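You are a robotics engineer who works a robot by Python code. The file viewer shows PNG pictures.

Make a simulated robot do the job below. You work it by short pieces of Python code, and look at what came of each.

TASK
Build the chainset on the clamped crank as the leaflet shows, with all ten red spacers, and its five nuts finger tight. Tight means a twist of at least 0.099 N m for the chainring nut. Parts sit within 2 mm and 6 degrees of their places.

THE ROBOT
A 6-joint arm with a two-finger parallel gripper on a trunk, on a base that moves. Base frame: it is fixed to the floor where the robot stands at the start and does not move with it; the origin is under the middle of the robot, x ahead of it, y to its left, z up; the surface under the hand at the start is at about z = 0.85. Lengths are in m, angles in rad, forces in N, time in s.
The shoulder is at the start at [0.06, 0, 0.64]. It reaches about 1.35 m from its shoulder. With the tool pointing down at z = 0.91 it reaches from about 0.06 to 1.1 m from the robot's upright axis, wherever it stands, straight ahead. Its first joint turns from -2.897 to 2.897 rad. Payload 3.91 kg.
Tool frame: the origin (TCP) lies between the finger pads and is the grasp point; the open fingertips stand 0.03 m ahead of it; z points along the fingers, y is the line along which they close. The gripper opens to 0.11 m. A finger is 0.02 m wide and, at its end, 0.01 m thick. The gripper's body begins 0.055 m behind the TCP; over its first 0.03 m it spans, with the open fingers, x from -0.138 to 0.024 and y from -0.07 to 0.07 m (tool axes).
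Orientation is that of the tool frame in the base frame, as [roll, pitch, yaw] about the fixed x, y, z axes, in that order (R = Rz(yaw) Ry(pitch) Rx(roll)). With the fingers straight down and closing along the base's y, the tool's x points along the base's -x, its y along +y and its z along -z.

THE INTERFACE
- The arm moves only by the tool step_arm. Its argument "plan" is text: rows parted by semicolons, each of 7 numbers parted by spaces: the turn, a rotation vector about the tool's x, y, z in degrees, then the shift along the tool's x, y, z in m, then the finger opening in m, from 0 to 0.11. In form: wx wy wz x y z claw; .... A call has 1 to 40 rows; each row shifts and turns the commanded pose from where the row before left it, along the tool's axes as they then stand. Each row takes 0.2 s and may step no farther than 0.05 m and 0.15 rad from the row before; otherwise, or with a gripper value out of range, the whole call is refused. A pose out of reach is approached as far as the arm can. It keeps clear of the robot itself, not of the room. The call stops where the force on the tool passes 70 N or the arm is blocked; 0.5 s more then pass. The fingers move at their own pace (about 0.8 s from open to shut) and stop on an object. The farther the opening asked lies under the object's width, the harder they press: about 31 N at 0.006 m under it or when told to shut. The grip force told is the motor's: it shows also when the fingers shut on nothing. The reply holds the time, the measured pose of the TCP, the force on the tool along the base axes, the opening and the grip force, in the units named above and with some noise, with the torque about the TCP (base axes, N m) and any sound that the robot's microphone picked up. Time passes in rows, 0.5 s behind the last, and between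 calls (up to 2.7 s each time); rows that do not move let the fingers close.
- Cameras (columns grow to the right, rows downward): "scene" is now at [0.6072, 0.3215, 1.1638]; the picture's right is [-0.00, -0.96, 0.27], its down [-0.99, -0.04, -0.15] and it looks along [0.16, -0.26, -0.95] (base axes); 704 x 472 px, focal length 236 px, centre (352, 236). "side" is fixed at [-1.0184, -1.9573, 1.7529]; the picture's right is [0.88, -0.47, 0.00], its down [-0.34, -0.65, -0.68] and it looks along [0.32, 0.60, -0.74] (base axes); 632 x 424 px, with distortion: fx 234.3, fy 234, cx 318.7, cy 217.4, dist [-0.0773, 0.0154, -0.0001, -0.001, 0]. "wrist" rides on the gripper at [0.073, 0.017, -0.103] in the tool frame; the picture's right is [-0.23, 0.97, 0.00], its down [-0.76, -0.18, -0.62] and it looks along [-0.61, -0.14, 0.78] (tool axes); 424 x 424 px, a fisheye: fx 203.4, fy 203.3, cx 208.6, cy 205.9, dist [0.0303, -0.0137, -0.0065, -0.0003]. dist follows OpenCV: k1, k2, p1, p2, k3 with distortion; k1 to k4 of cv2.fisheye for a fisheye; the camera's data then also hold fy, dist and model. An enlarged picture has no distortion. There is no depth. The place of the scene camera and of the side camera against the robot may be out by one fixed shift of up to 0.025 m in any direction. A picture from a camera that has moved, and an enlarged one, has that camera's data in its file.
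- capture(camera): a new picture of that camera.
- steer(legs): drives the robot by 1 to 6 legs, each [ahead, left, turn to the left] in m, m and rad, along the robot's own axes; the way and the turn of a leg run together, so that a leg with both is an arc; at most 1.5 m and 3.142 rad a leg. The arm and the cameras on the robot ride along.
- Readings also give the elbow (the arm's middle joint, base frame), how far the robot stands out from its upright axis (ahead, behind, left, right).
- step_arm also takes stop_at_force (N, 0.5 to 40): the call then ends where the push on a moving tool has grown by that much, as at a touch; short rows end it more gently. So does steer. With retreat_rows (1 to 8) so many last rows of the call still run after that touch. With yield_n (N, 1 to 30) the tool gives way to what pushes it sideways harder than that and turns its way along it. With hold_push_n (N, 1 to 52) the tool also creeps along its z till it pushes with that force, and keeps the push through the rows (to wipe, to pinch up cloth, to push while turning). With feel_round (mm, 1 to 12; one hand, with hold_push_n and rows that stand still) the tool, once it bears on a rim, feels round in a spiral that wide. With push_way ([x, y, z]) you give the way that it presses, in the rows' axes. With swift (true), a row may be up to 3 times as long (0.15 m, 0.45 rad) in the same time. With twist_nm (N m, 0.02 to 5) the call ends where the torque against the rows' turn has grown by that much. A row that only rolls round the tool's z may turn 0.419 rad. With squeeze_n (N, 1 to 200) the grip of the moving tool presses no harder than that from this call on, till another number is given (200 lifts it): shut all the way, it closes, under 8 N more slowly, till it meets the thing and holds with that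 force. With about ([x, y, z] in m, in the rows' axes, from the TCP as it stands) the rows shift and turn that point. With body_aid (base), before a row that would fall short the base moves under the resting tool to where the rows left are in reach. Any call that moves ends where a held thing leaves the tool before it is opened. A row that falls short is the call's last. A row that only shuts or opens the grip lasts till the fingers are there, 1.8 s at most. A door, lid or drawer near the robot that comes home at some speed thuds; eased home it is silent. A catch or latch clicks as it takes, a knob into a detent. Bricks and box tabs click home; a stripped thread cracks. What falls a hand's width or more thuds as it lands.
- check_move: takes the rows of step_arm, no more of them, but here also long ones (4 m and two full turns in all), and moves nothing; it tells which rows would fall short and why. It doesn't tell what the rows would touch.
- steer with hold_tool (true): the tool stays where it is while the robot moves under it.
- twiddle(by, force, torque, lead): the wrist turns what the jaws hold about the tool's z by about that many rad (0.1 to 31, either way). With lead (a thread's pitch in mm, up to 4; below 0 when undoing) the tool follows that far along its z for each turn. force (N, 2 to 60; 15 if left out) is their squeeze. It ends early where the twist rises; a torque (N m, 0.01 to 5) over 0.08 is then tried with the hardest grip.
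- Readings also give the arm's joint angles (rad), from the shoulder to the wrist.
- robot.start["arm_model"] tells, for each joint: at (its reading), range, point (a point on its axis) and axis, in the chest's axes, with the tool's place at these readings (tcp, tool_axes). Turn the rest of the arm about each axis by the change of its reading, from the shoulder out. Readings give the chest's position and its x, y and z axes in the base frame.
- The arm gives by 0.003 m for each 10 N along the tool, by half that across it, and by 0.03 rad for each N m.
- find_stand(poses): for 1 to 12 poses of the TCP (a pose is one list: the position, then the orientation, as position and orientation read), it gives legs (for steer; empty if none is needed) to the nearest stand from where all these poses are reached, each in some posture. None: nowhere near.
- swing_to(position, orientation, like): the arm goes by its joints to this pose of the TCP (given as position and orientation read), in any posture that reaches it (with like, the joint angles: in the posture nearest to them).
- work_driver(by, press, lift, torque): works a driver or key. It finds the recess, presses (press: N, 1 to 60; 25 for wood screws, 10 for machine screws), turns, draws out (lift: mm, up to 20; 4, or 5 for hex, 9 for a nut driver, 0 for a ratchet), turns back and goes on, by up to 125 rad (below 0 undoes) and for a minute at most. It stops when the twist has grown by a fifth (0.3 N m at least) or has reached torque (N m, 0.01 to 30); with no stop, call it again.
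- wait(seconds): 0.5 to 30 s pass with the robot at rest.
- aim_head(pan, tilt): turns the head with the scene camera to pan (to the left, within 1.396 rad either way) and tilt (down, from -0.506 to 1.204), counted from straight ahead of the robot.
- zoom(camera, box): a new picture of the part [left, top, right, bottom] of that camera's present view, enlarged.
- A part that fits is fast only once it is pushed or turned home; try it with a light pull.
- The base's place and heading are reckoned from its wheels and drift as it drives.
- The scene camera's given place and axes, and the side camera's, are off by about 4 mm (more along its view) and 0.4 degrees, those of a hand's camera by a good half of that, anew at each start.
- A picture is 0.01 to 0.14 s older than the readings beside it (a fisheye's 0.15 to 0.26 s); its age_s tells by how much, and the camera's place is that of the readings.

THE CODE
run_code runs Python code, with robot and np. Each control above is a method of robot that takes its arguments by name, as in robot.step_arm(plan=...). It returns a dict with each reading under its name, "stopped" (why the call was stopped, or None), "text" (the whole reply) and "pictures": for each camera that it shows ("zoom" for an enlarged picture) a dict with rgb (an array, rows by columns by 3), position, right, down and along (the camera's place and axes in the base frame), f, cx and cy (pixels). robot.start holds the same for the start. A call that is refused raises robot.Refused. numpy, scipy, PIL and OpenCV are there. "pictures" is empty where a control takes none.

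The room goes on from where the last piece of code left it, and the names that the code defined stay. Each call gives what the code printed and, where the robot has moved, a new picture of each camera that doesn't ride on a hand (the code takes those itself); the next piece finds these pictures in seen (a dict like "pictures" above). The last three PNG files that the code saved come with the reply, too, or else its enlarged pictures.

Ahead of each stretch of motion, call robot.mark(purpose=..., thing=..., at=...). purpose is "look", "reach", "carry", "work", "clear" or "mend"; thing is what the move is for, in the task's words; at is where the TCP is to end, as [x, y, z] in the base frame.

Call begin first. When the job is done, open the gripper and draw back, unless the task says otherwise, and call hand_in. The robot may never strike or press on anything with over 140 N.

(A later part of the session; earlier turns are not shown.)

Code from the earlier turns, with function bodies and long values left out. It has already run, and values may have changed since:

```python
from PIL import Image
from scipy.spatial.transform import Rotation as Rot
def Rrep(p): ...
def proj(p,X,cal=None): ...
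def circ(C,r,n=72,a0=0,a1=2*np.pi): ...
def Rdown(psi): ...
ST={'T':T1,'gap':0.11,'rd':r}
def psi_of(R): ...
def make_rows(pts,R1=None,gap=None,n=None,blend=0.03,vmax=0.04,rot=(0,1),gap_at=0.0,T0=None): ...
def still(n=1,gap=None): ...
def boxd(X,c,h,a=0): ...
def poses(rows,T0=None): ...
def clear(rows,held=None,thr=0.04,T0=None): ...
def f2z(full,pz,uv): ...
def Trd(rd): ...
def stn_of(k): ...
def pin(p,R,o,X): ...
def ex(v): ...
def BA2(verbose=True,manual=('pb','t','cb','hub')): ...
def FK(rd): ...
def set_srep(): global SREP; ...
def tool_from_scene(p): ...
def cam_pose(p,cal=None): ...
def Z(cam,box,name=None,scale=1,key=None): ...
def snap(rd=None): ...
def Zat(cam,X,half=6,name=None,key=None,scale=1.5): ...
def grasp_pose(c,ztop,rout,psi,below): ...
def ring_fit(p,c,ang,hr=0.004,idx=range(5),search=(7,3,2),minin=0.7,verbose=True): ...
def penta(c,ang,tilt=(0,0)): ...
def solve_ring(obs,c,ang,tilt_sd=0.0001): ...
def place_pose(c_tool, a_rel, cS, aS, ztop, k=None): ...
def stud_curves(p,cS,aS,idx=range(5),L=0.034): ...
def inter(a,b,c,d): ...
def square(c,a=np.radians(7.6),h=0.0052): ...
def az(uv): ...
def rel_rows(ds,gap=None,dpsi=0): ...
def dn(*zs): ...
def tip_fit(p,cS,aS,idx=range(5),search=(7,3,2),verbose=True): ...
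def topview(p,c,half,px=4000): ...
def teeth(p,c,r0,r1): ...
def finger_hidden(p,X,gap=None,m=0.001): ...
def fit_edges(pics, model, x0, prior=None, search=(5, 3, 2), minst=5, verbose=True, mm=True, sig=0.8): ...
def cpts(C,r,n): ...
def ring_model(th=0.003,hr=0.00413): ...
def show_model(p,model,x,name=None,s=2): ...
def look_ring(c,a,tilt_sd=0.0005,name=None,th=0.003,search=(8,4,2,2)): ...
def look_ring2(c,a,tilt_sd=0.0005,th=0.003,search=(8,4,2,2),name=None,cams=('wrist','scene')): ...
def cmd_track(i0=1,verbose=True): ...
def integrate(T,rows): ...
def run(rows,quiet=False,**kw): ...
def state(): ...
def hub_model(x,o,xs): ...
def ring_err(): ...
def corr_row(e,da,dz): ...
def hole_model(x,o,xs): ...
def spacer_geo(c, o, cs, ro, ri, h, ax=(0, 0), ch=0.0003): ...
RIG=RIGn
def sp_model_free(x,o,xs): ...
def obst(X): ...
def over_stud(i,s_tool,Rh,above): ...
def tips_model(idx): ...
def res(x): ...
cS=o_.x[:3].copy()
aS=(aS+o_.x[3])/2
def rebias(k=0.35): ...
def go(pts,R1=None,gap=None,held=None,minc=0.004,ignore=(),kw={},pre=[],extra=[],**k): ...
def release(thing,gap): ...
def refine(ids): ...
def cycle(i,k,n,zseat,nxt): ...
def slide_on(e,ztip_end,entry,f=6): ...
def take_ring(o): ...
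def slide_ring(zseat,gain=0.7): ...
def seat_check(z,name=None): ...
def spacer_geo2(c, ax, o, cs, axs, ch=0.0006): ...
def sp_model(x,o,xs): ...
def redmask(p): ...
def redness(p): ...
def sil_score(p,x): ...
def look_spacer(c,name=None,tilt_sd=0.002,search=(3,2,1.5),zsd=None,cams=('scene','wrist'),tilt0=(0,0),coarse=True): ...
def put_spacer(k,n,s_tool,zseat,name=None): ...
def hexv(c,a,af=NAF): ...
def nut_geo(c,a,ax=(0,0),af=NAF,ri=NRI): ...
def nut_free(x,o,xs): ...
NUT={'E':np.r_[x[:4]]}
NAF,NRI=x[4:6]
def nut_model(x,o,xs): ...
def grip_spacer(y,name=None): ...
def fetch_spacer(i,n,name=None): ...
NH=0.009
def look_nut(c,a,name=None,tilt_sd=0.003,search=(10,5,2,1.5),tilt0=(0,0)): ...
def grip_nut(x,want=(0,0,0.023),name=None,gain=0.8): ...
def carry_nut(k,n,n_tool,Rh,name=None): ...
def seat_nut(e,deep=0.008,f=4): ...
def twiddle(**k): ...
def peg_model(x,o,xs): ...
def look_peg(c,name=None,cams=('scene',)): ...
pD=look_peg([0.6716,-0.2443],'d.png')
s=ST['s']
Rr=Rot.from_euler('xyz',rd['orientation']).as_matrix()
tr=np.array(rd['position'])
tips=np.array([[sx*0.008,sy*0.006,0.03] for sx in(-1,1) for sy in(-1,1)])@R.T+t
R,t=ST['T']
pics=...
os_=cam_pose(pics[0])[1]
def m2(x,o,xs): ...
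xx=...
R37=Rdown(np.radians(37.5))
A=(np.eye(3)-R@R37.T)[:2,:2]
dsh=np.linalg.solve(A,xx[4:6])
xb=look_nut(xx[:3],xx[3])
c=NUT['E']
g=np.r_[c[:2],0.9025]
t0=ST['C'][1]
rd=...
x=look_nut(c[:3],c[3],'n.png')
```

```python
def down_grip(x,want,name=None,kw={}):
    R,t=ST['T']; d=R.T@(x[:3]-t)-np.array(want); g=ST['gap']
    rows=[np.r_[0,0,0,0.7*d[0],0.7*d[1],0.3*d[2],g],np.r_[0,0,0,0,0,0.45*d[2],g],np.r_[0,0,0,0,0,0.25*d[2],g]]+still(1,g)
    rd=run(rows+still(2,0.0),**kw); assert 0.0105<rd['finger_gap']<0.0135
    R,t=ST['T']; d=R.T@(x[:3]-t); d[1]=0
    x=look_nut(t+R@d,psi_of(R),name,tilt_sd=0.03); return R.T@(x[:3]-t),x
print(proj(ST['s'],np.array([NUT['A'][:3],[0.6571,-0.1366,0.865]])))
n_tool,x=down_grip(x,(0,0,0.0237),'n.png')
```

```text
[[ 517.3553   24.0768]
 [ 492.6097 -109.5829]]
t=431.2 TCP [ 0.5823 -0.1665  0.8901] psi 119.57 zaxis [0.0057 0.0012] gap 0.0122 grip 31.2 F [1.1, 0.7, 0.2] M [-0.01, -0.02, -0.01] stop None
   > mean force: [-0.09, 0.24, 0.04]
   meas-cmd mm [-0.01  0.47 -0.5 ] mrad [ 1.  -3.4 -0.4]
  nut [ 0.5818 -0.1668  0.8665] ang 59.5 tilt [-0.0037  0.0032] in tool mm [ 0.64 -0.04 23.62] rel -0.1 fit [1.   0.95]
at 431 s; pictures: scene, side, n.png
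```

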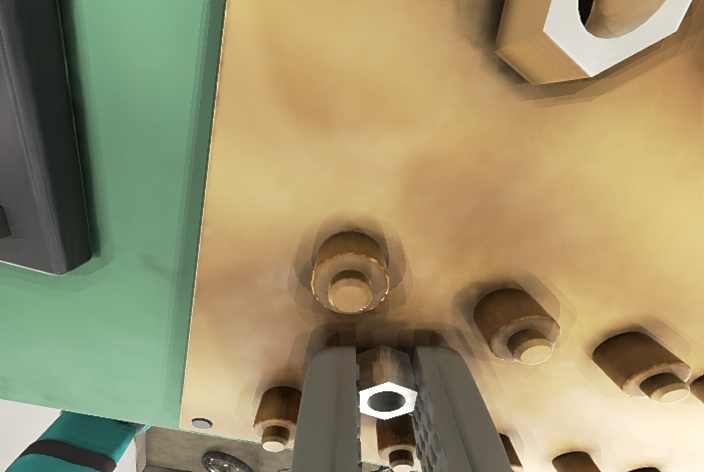

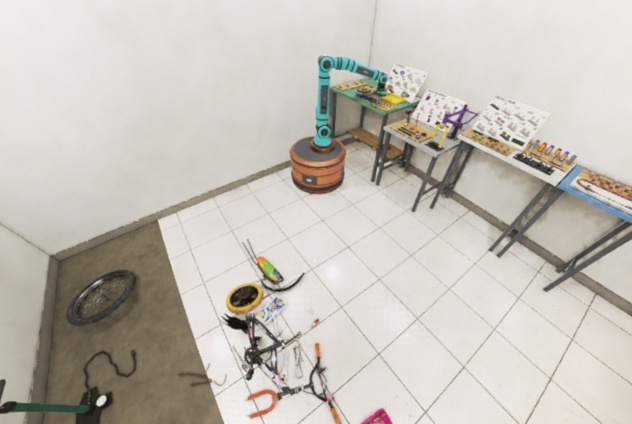

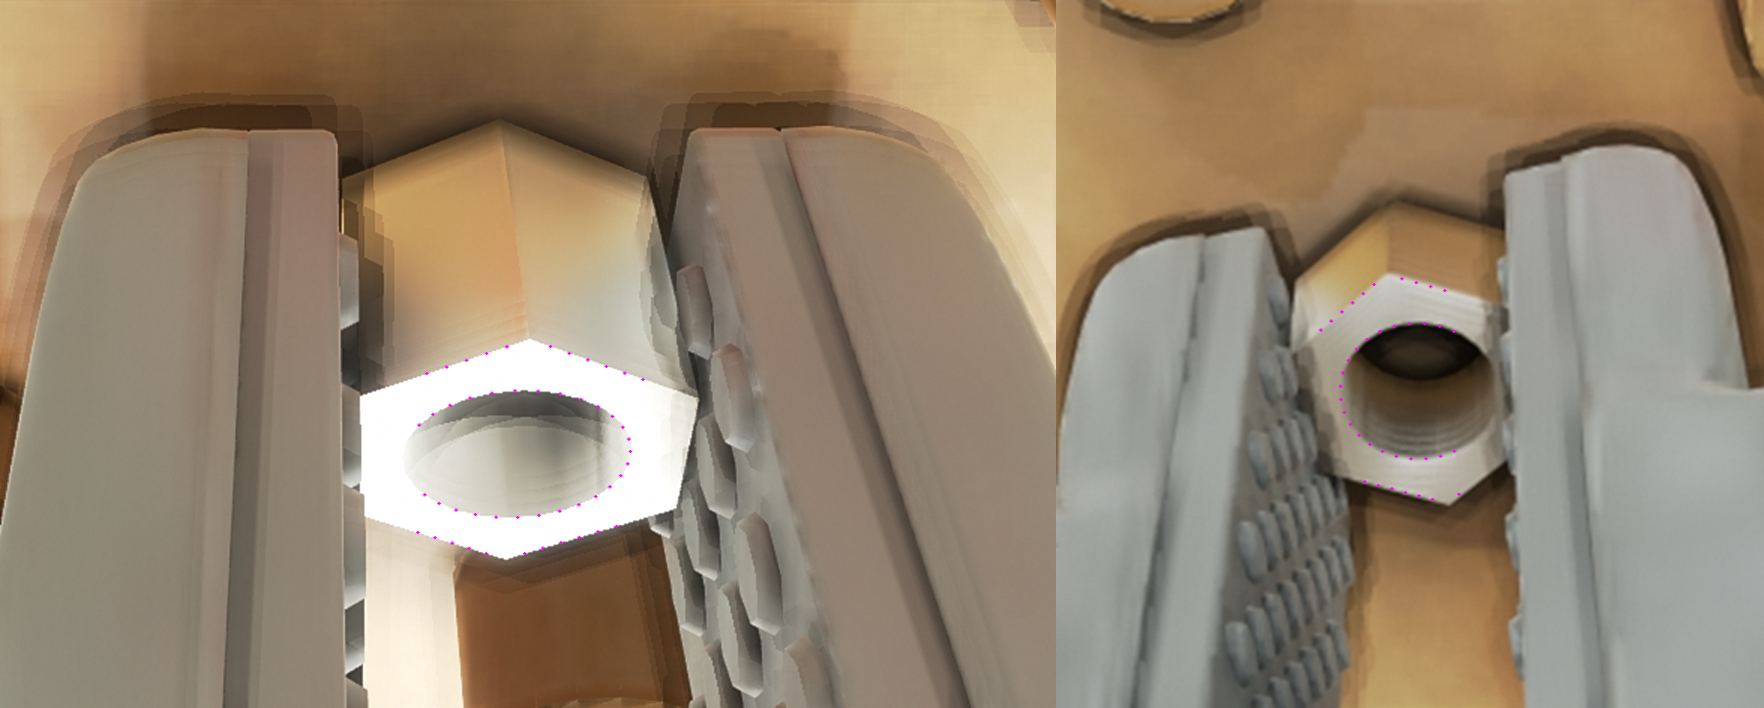

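```python
n_tool,x,e=carry_nut(2,3,n_tool,Rdown(np.radians(119.6)),'n.png')
```

```text
rows 13 clearance: {'fingers-table': (0.006, 0), 'fingers-studs': (0.007, 12)}
t=434.7 TCP [0.55   0.1086 0.9616] psi 119.57 zaxis [0.0009 0.0017] gap 0.0122 grip 31.2 F [-0.8, -0.6, 0.6] M [0.0, -0.03, 0.03] stop None
   meas-cmd mm [-0.37  0.96  1.07] mrad [ 1.7 -0.9 -0.5]
  nut [0.5495 0.1083 0.938 ] ang 59.0 tilt [-0.0032  0.0076] in tool mm [ 0.63 -0.06 23.62] rel -0.6 fit [0.96 0.97]
  offset mm [ 0.34 -1.02 -4.55]
at 435 s; pictures: scene, side, n.png
```

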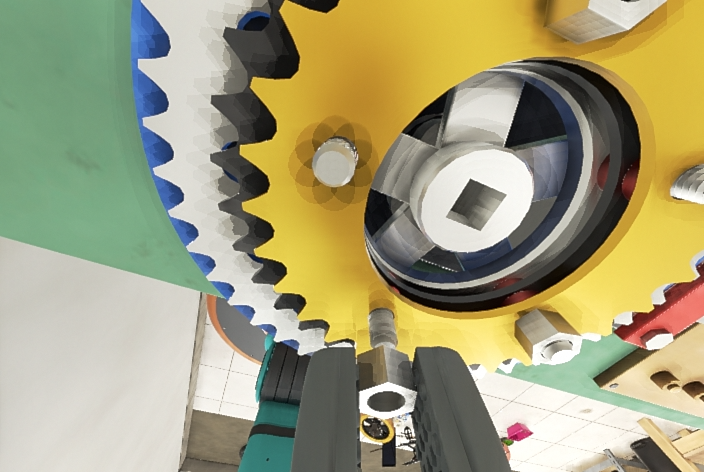

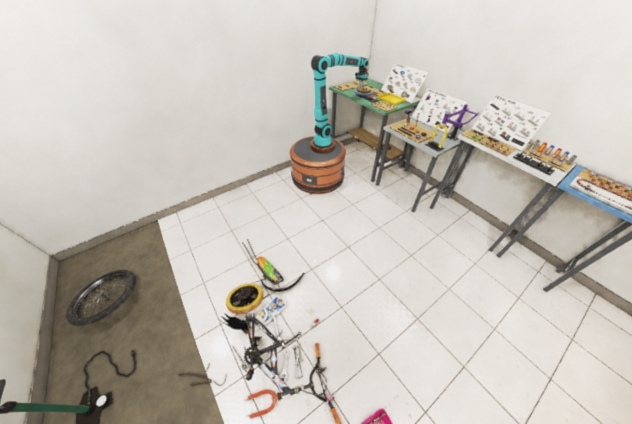

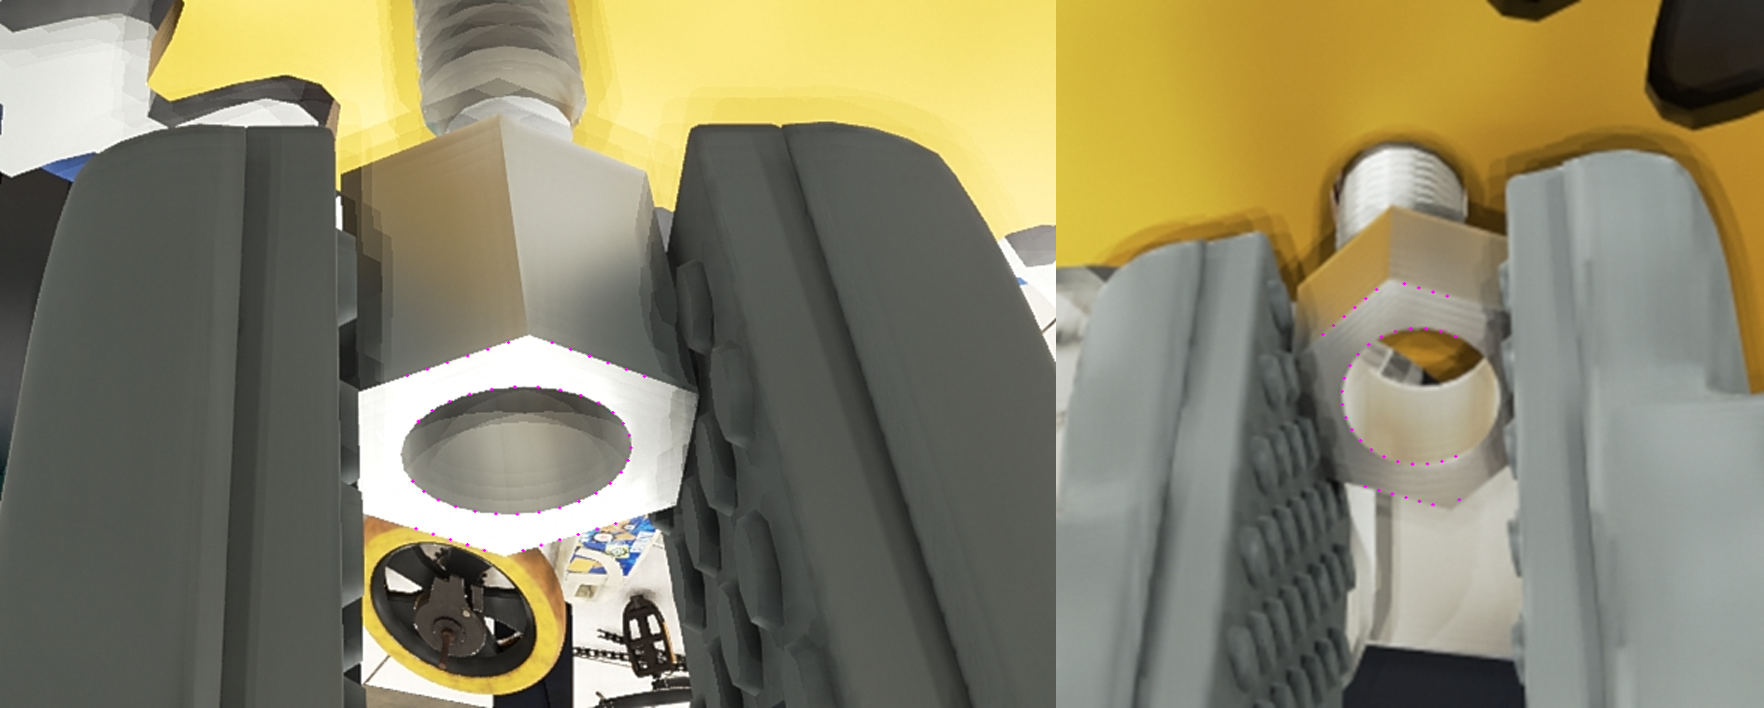

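```python
rd=seat_nut(e*np.array([0.7,0.7,1]))
R,t=ST['T']; x=look_nut(t+R@n_tool,psi_of(R),'n.png',tilt_sd=0.03,search=(4,2,1.5))
print('bottom',x[2]-NH,'off',(penta(cS,aS)[2]-x[:3])[:2]*1000)
```

```text
t=437.0 TCP [0.5504 0.1074 0.9512] psi 119.56 zaxis [0.0024 0.0009] gap 0.0122 grip 31.0 F [1.1, -1.6, 0.7] M [-0.03, -0.05, 0.03] stop stopped in row 9: the force on the tool changed by as much as was asked; the commanded pose now lies on the row's line, as far along as the tool got
   > stopped in row 9: the force on the tool changed by as much as was asked; the commanded pose now lies on the row's line, as far along as the tool got
   meas-cmd mm [0. 0. 0.] mrad [0. 0. 0.]
  nut [0.55   0.1071 0.9272] ang 59.2 tilt [-0.0046  0.0026] in tool mm [ 0.58 -0.06 23.94] rel -0.3 fit [0.98 0.95]
bottom 0.9182466247238014 off [-0.1661  0.1883]
at 437 s; pictures: scene, side, n.png
```

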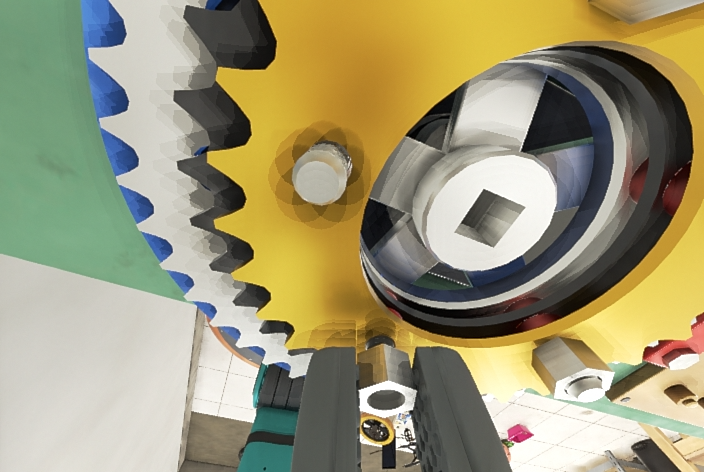

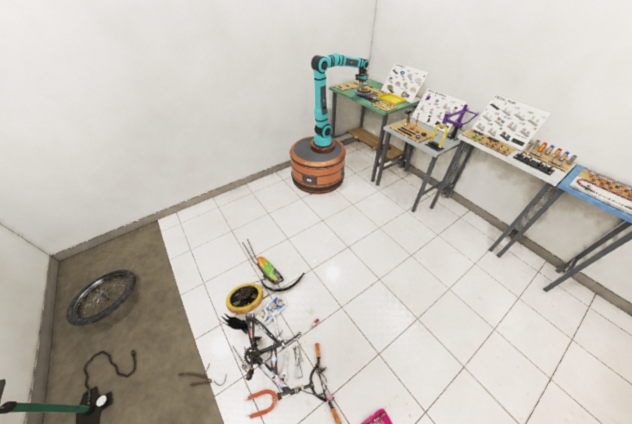

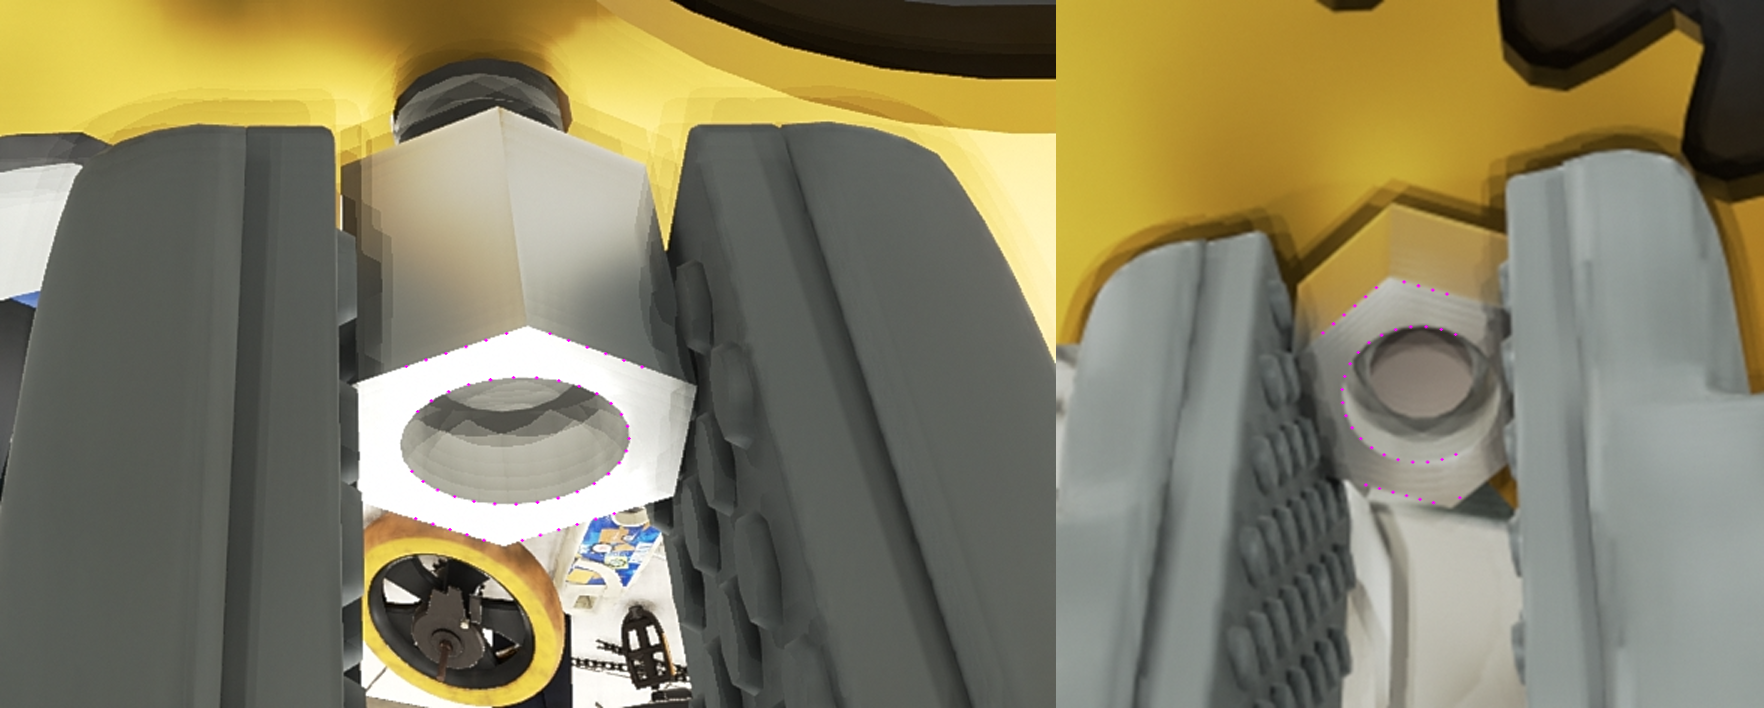

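```python
t=ST['T'][1]
robot.mark(purpose='work',thing='chainring nut 3 finger tight',at=[float(t[0]),float(t[1]),float(t[2]-0.005)])
rd=twiddle(by=31,lead=1.25,torque=0.15)
R,t=ST['T']; x=look_nut(np.r_[x[:2],0.9221],psi_of(R),'n.png',search=(6,3,2,1.5))
print('bottom',x[2]-NH)
```

```text
t=501.1 TCP [0.5492 0.1075 0.9462] psi -50.36 zaxis [ 0.0064 -0.0121] gap 0.0216 grip 0.0 F [0.2, 1.0, -0.3] M [0.02, -0.01, -0.02] stop None
   > mean force: [-0.3, 0.26, -0.61]
   > fingers rolled: 21.817
   > strokes: 8
   joints [-0.222, -0.154, 0.0, 1.955, -0.014, 1.337, 2.674]
  nut [0.5491 0.1068 0.9229] ang 9.9 tilt [0.0002 0.0001] in tool mm [-0.49  0.23 23.24] rel 0.2 fit [0.9  0.85]
bottom 0.9139302359188711
at 501 s; pictures: scene, side, n.png
```

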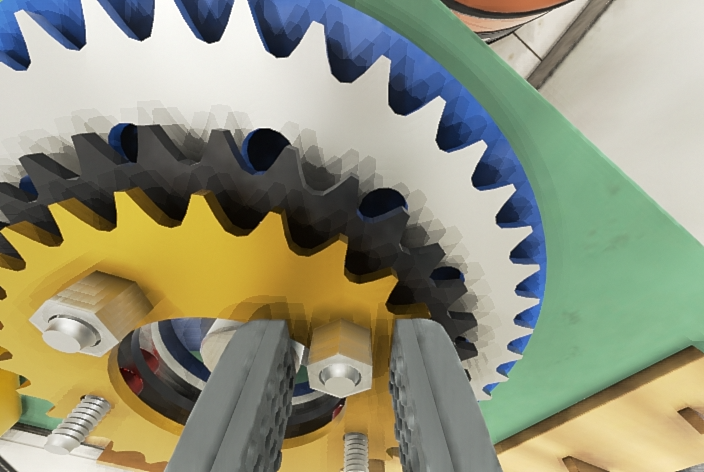

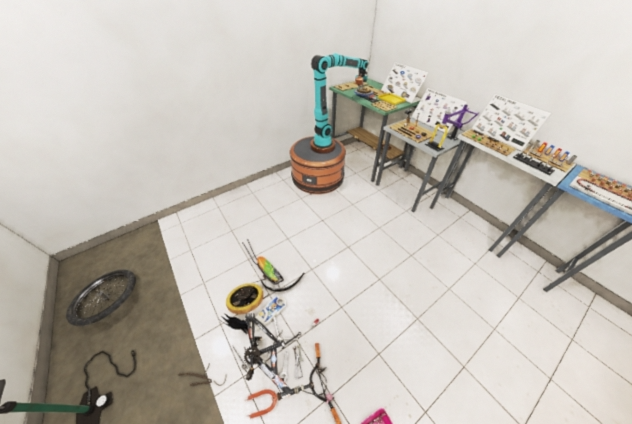

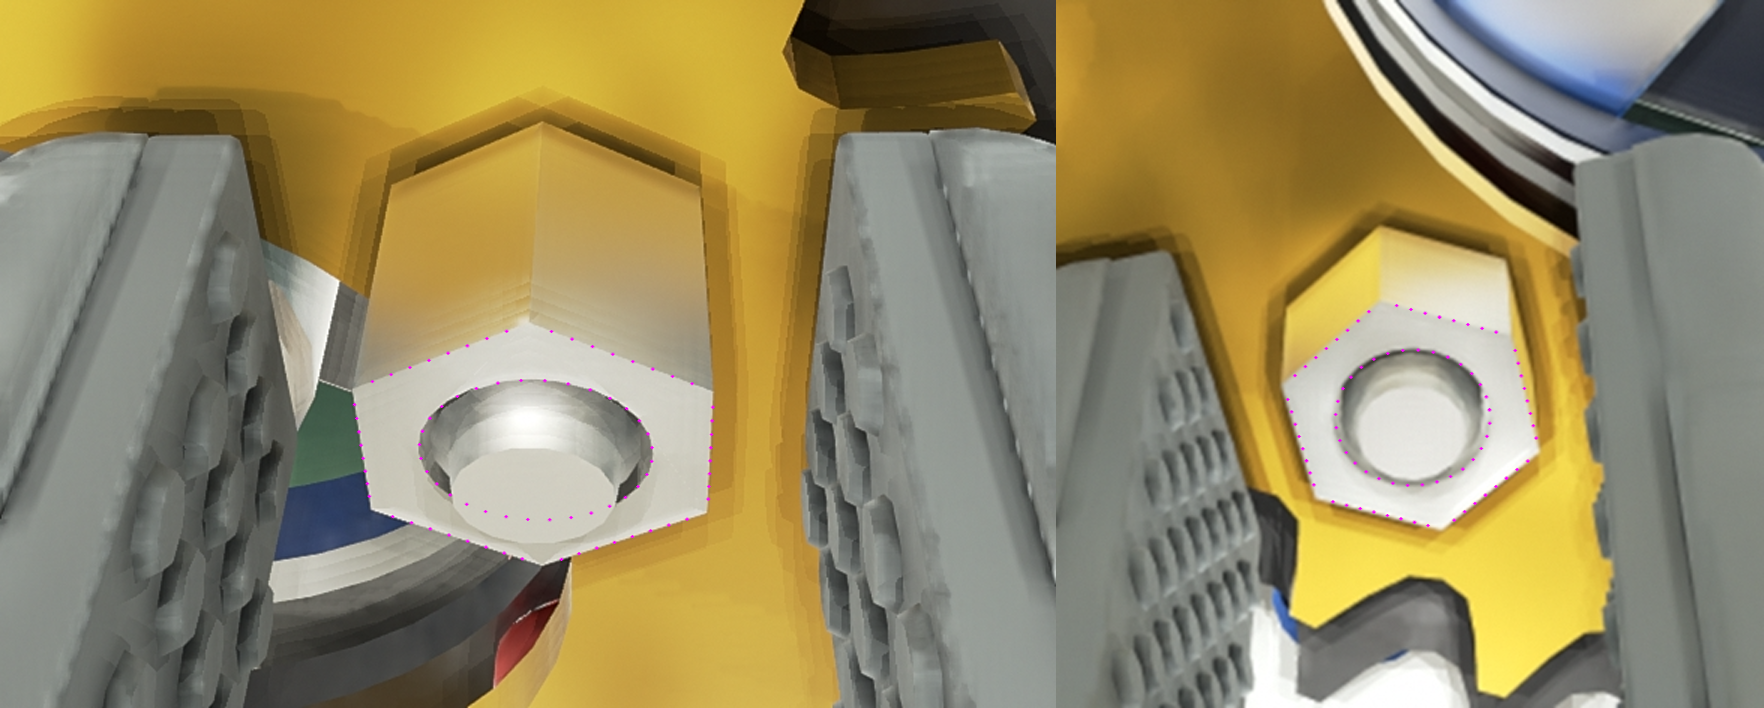

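```python
rd=twiddle(by=9.4,lead=1.25,torque=0.15)
R,t=ST['T']; x=look_nut(np.r_[x[:2],0.9221],psi_of(R),'n.png',search=(6,3,2,1.5))
print('bottom',x[2]-NH)
```

```text
t=567.1 TCP [0.5491 0.107  0.9438] psi 112.06 zaxis [ 0.0043 -0.0201] gap 0.0211 grip 0.1 F [-0.5, -0.5, -1.0] M [0.0, 0.0, 0.0] stop None
   > mean force: [-0.55, -0.13, 0.28]
   > fingers rolled: 9.407
   > strokes: 10
   joints [-0.225, -0.154, 0.0, 1.96, -0.023, 1.333, -0.155]
  nut [0.55   0.107  0.9221] ang 44.4 tilt [-0.0004 -0.0001] in tool mm [-0.98  0.09 21.69] rel -7.7 fit [0.57 0.56]
bottom 0.9131161107252445
at 567 s; pictures: scene, side, n.png
```

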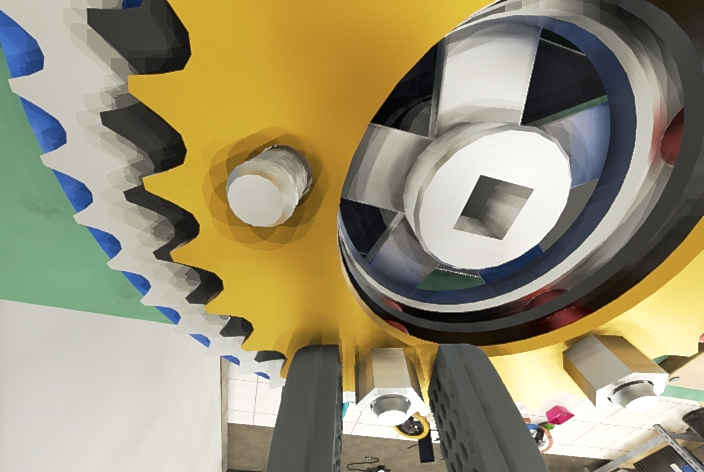

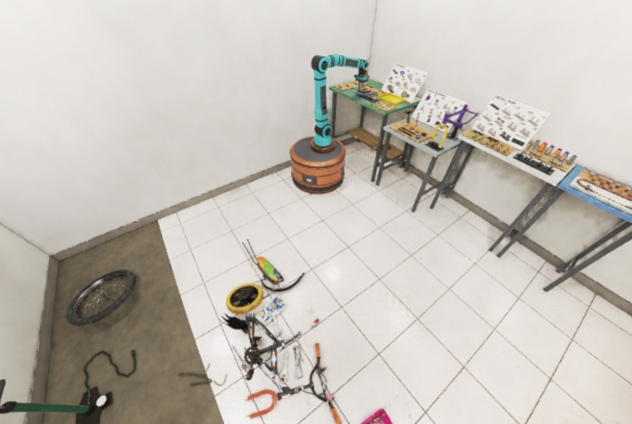

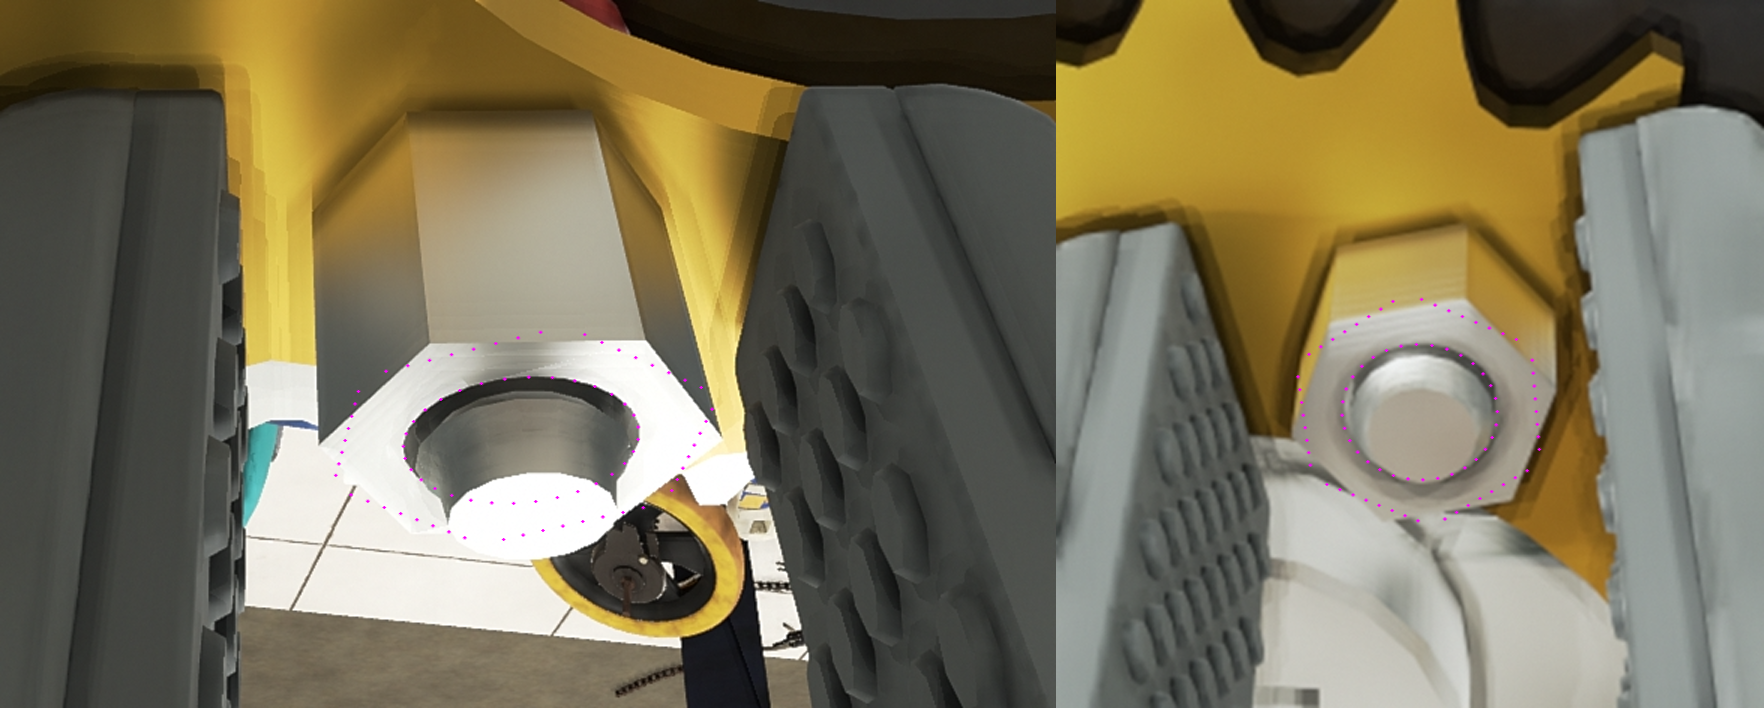

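```python
R,t=ST['T']; x=look_nut(x[:3],psi_of(R)+np.radians(30),'n.png',search=(6,3,2,1.5))
```

```text
nut [0.55   0.107  0.9221] ang 21.0 tilt [-0.0007  0.0002] in tool mm [-0.95  0.09 21.7 ] rel 28.9 fit [0.78 0.82]
at 567 s; pictures: n.png
```

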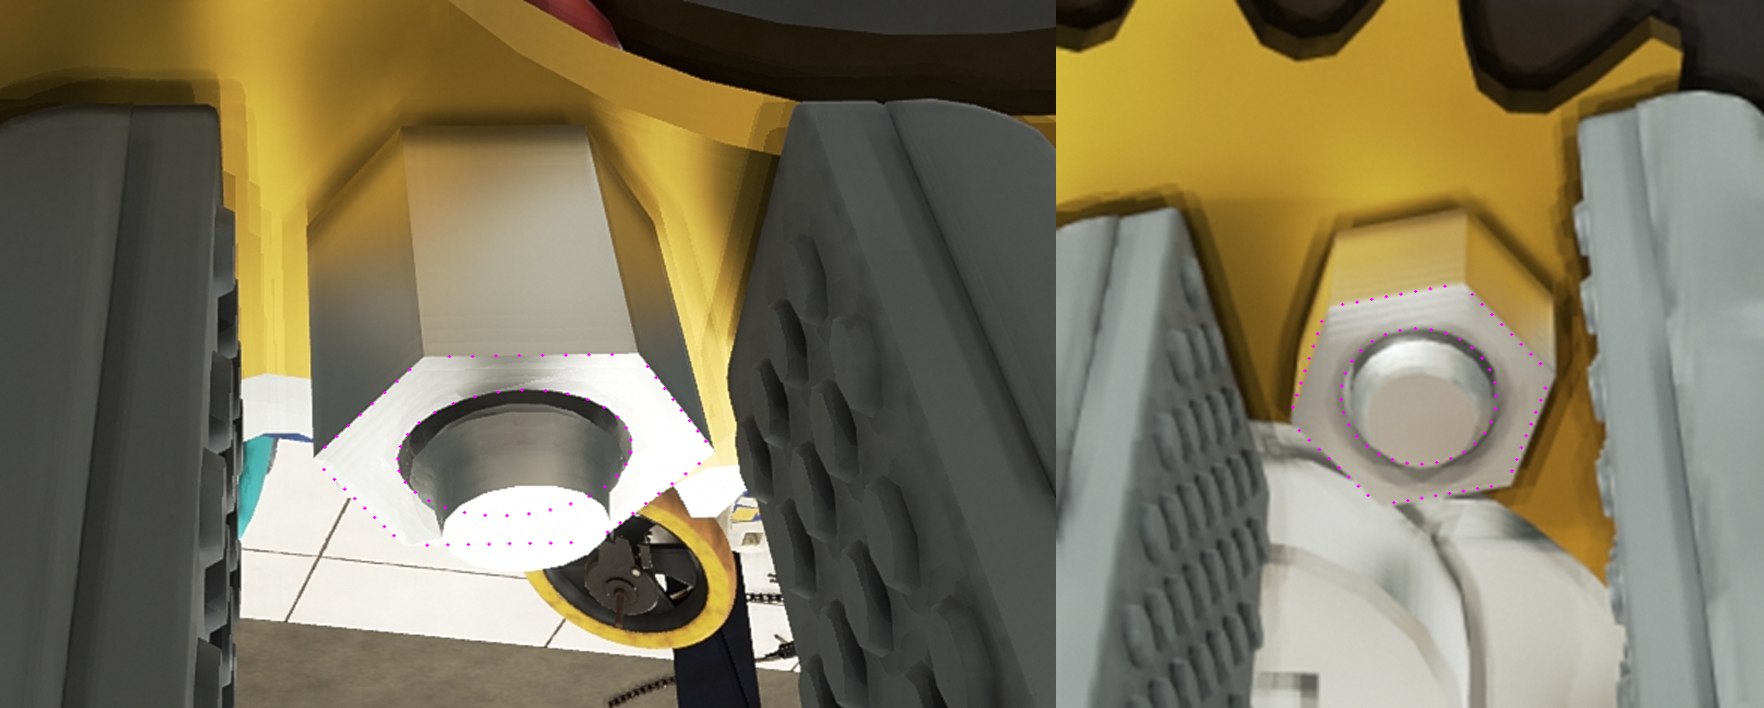

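```python
def square_up(x,psi,zt=0.0232):
    R1=Rdown(psi); g=x[:3]+[0,0,zt]
    n=max(1,int(np.ceil(np.linalg.norm(Rot.from_matrix(ST['C'][0].T@R1).as_rotvec())/0.14)))
    return make_rows([g],R1,ST['gap'],n=n,T0=ST['C'])
ST['gap']=0.021
rows=square_up(x,np.radians(81.0)); print(np.round(rows,4))
g=x[:3]+[0,0,0.0232]
robot.mark(purpose='work',thing='chainring nut 3 finger tight',at=[float(v) for v in g])
rd=run(rows+still(2,0.021)+still(2,0.0)+[np.r_[0,0,0.75,0,0,0,0.0] for _ in range(2)]+still(1,0.0),squeeze_n=200)
xb=look_nut(x[:3],x[3],'n.png')
```

```text
[[-0.0786  0.0077  2.0543 -0.0001 -0.     -0.0001  0.021 ]
 [-0.2326  0.0228  6.0806 -0.0002 -0.0001 -0.0003  0.021 ]
 [-0.2829  0.0277  7.3953 -0.0002 -0.0001 -0.0004  0.021 ]
 [-0.2829  0.0277  7.3953 -0.0002 -0.     -0.0004  0.021 ]
 [-0.2326  0.0228  6.0806 -0.0002  0.     -0.0003  0.021 ]
 [-0.0786  0.0077  2.0543 -0.0001  0.     -0.0001  0.021 ]]
t=570.4 TCP [0.5503 0.1067 0.9456] psi 79.96 zaxis [0.0014 0.0025] gap 0.012 grip 31.1 F [0.6, -1.8, -0.3] M [0.0, -0.07, 0.18] stop None
   meas-cmd mm [ 0.24 -0.22  0.26] mrad [ 2.5 -1.4  8. ]
  nut [0.55   0.1068 0.9221] ang 20.5 tilt [-0.0005 -0.    ] in tool mm [ 0.32 -0.01 23.43] rel 0.6 fit [0.68 0.89]
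at 570 s; pictures: scene, side, n.png
```

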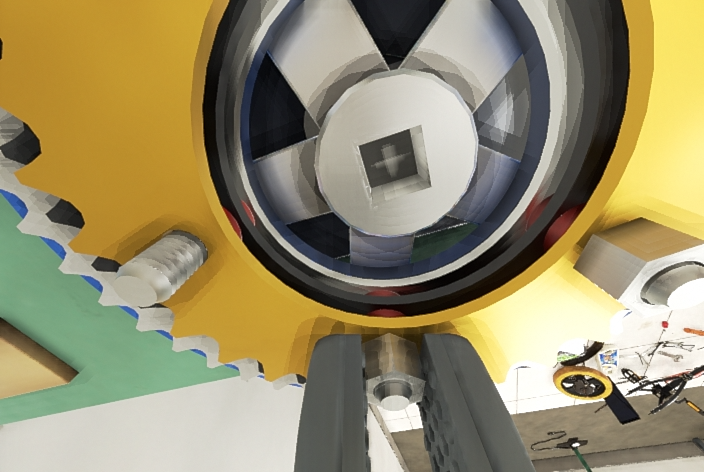

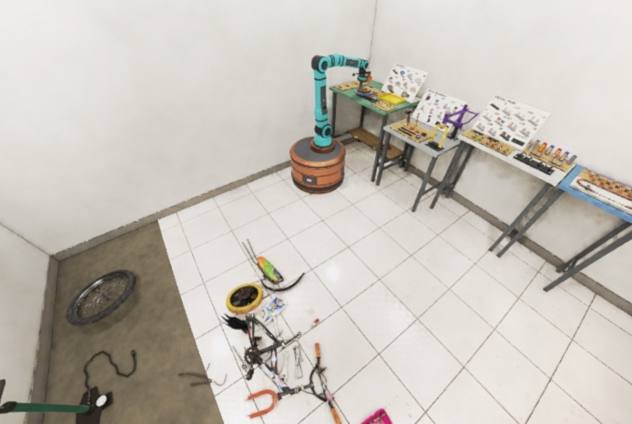

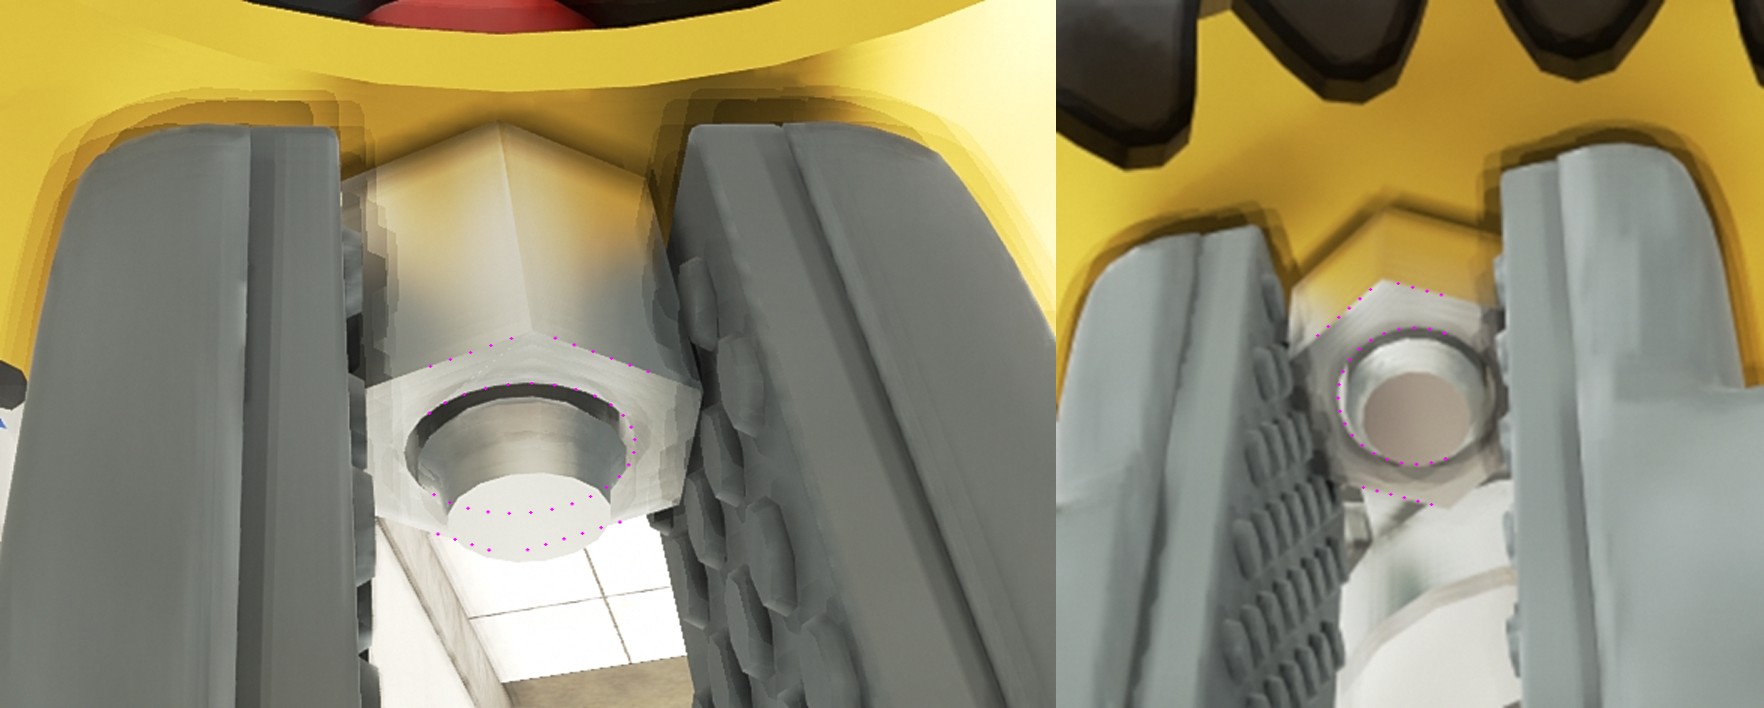

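```python
rd=run([np.r_[0,0,1.2,0,0,0,0.0]]+still(1,0.0))
xb=look_nut(xb[:3],xb[3])
```

```text
t=570.9 TCP [0.5502 0.1067 0.9456] psi 78.89 zaxis [0.0006 0.0001] gap 0.0122 grip 31.6 F [0.7, -1.6, -0.1] M [-0.09, 0.0, 0.26] stop None
   meas-cmd mm [ 0.19 -0.22  0.28] mrad [ 0.1 -0.6 10.3]
  nut [0.5499 0.1068 0.9222] ang 20.0 tilt [-0.0004  0.0001] in tool mm [ 0.32 -0.02 23.42] rel 1.1 fit [0.66 0.89]
at 571 s; pictures: scene, side, 745_zoom.png, 746_zoom.png
```

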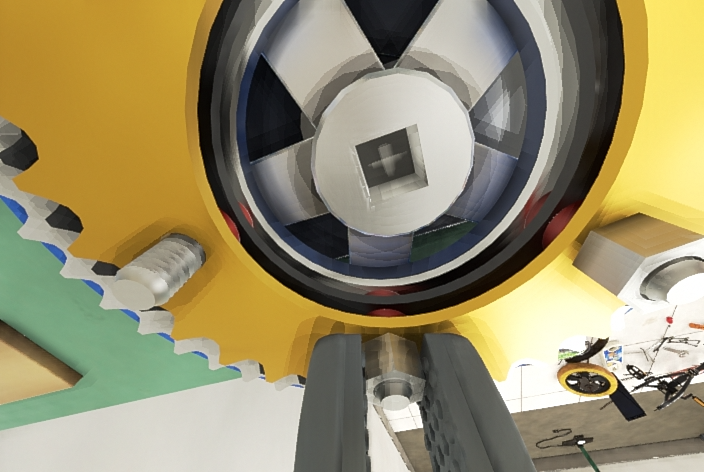

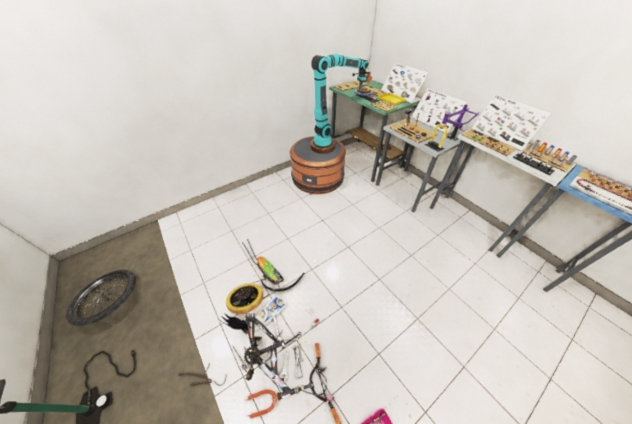

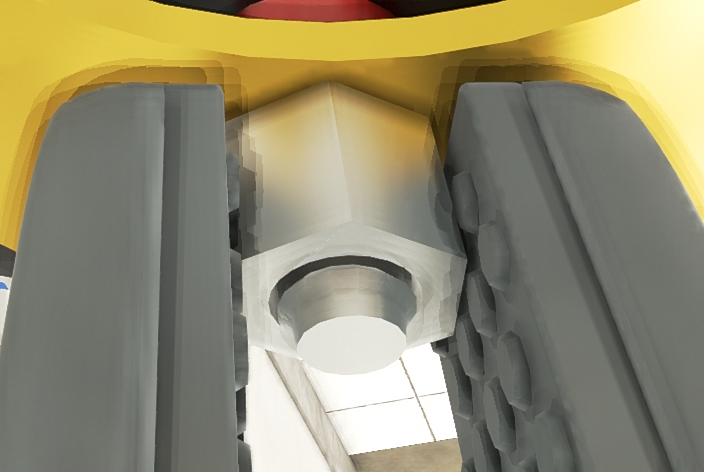

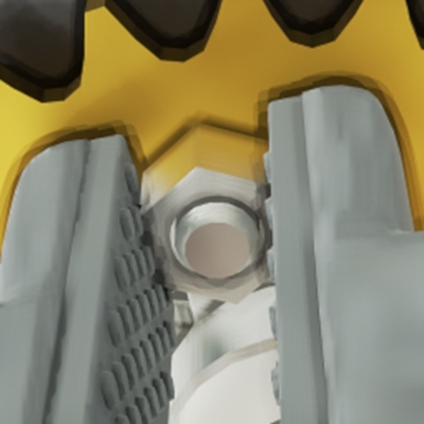

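```python
rd=release('chainring nut 3',0.020)
xb=look_nut(xb[:3],xb[3])
c=NUT['D']; Rg=Rdown(np.radians(97.6)); g=np.r_[c[:2],0.9025]+0.0043*Rg[:,0]; t0=ST['C'][1]
robot.mark(purpose='reach',thing='chainring nut 4',at=[float(g[0]),float(g[1]),float(c[2]+0.0237)])
rd=go([[t0[0],t0[1],0.976],[g[0],g[1],0.966],g],Rg,gap=0.020,gap_at=0.3,blend=[0.017,0.04],rot=(0.2,0.75),extra=still(1,0.020))
x=look_nut(c[:3],c[3],'n.png')
R,t=ST['T']
pD=look_peg(pD[:2]+x[:2]-c[:2],'d.png'); print('peg in tool',R.T@(np.r_[pD[:3]]-t)*1000)
```

```text
t=571.4 TCP [0.5502 0.1074 0.9454] psi 78.35 zaxis [-0.0003 -0.0005] gap 0.0203 grip 0.0 F [0.3, 0.6, 0.3] M [-0.01, -0.01, 0.03] stop None
   > mean force: [-0.25, -0.5, -0.15]
   meas-cmd mm [0.17 0.44 0.12] mrad [-0.5  0.3  0.9]
  nut [0.5499 0.1068 0.9221] ang 20.8 tilt [-0.0007  0.0005] in tool mm [ 0.14 -0.61 23.3 ] rel 2.5 fit [0.72 0.84]
rows 16 clearance: {'fingers-studs': (-0.007, 0)}
t=575.7 TCP [ 0.6536 -0.2399  0.903 ] psi 97.51 zaxis [0.0038 0.0049] gap 0.0203 grip 0.1 F [-0.1, -0.2, 1.2] M [-0.02, -0.02, 0.01] stop None
   meas-cmd mm [ 0.87 -0.59  0.47] mrad [ 4.9 -3.8 -1.6]
  nut [ 0.6569 -0.2373  0.8683] ang 37.8 tilt [ 0.0001 -0.0005] in tool mm [-3.48  1.93 34.66] rel 0.3 fit [0.46 0.97]
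  edges [('s', 74, 0.8)]
  peg [ 0.672  -0.2441  0.8655  0.0061  0.8688  0.0027]
peg in tool [-17.5375  -6.7457  37.5359]
at 576 s; pictures: scene, side, n.png, d.png
```

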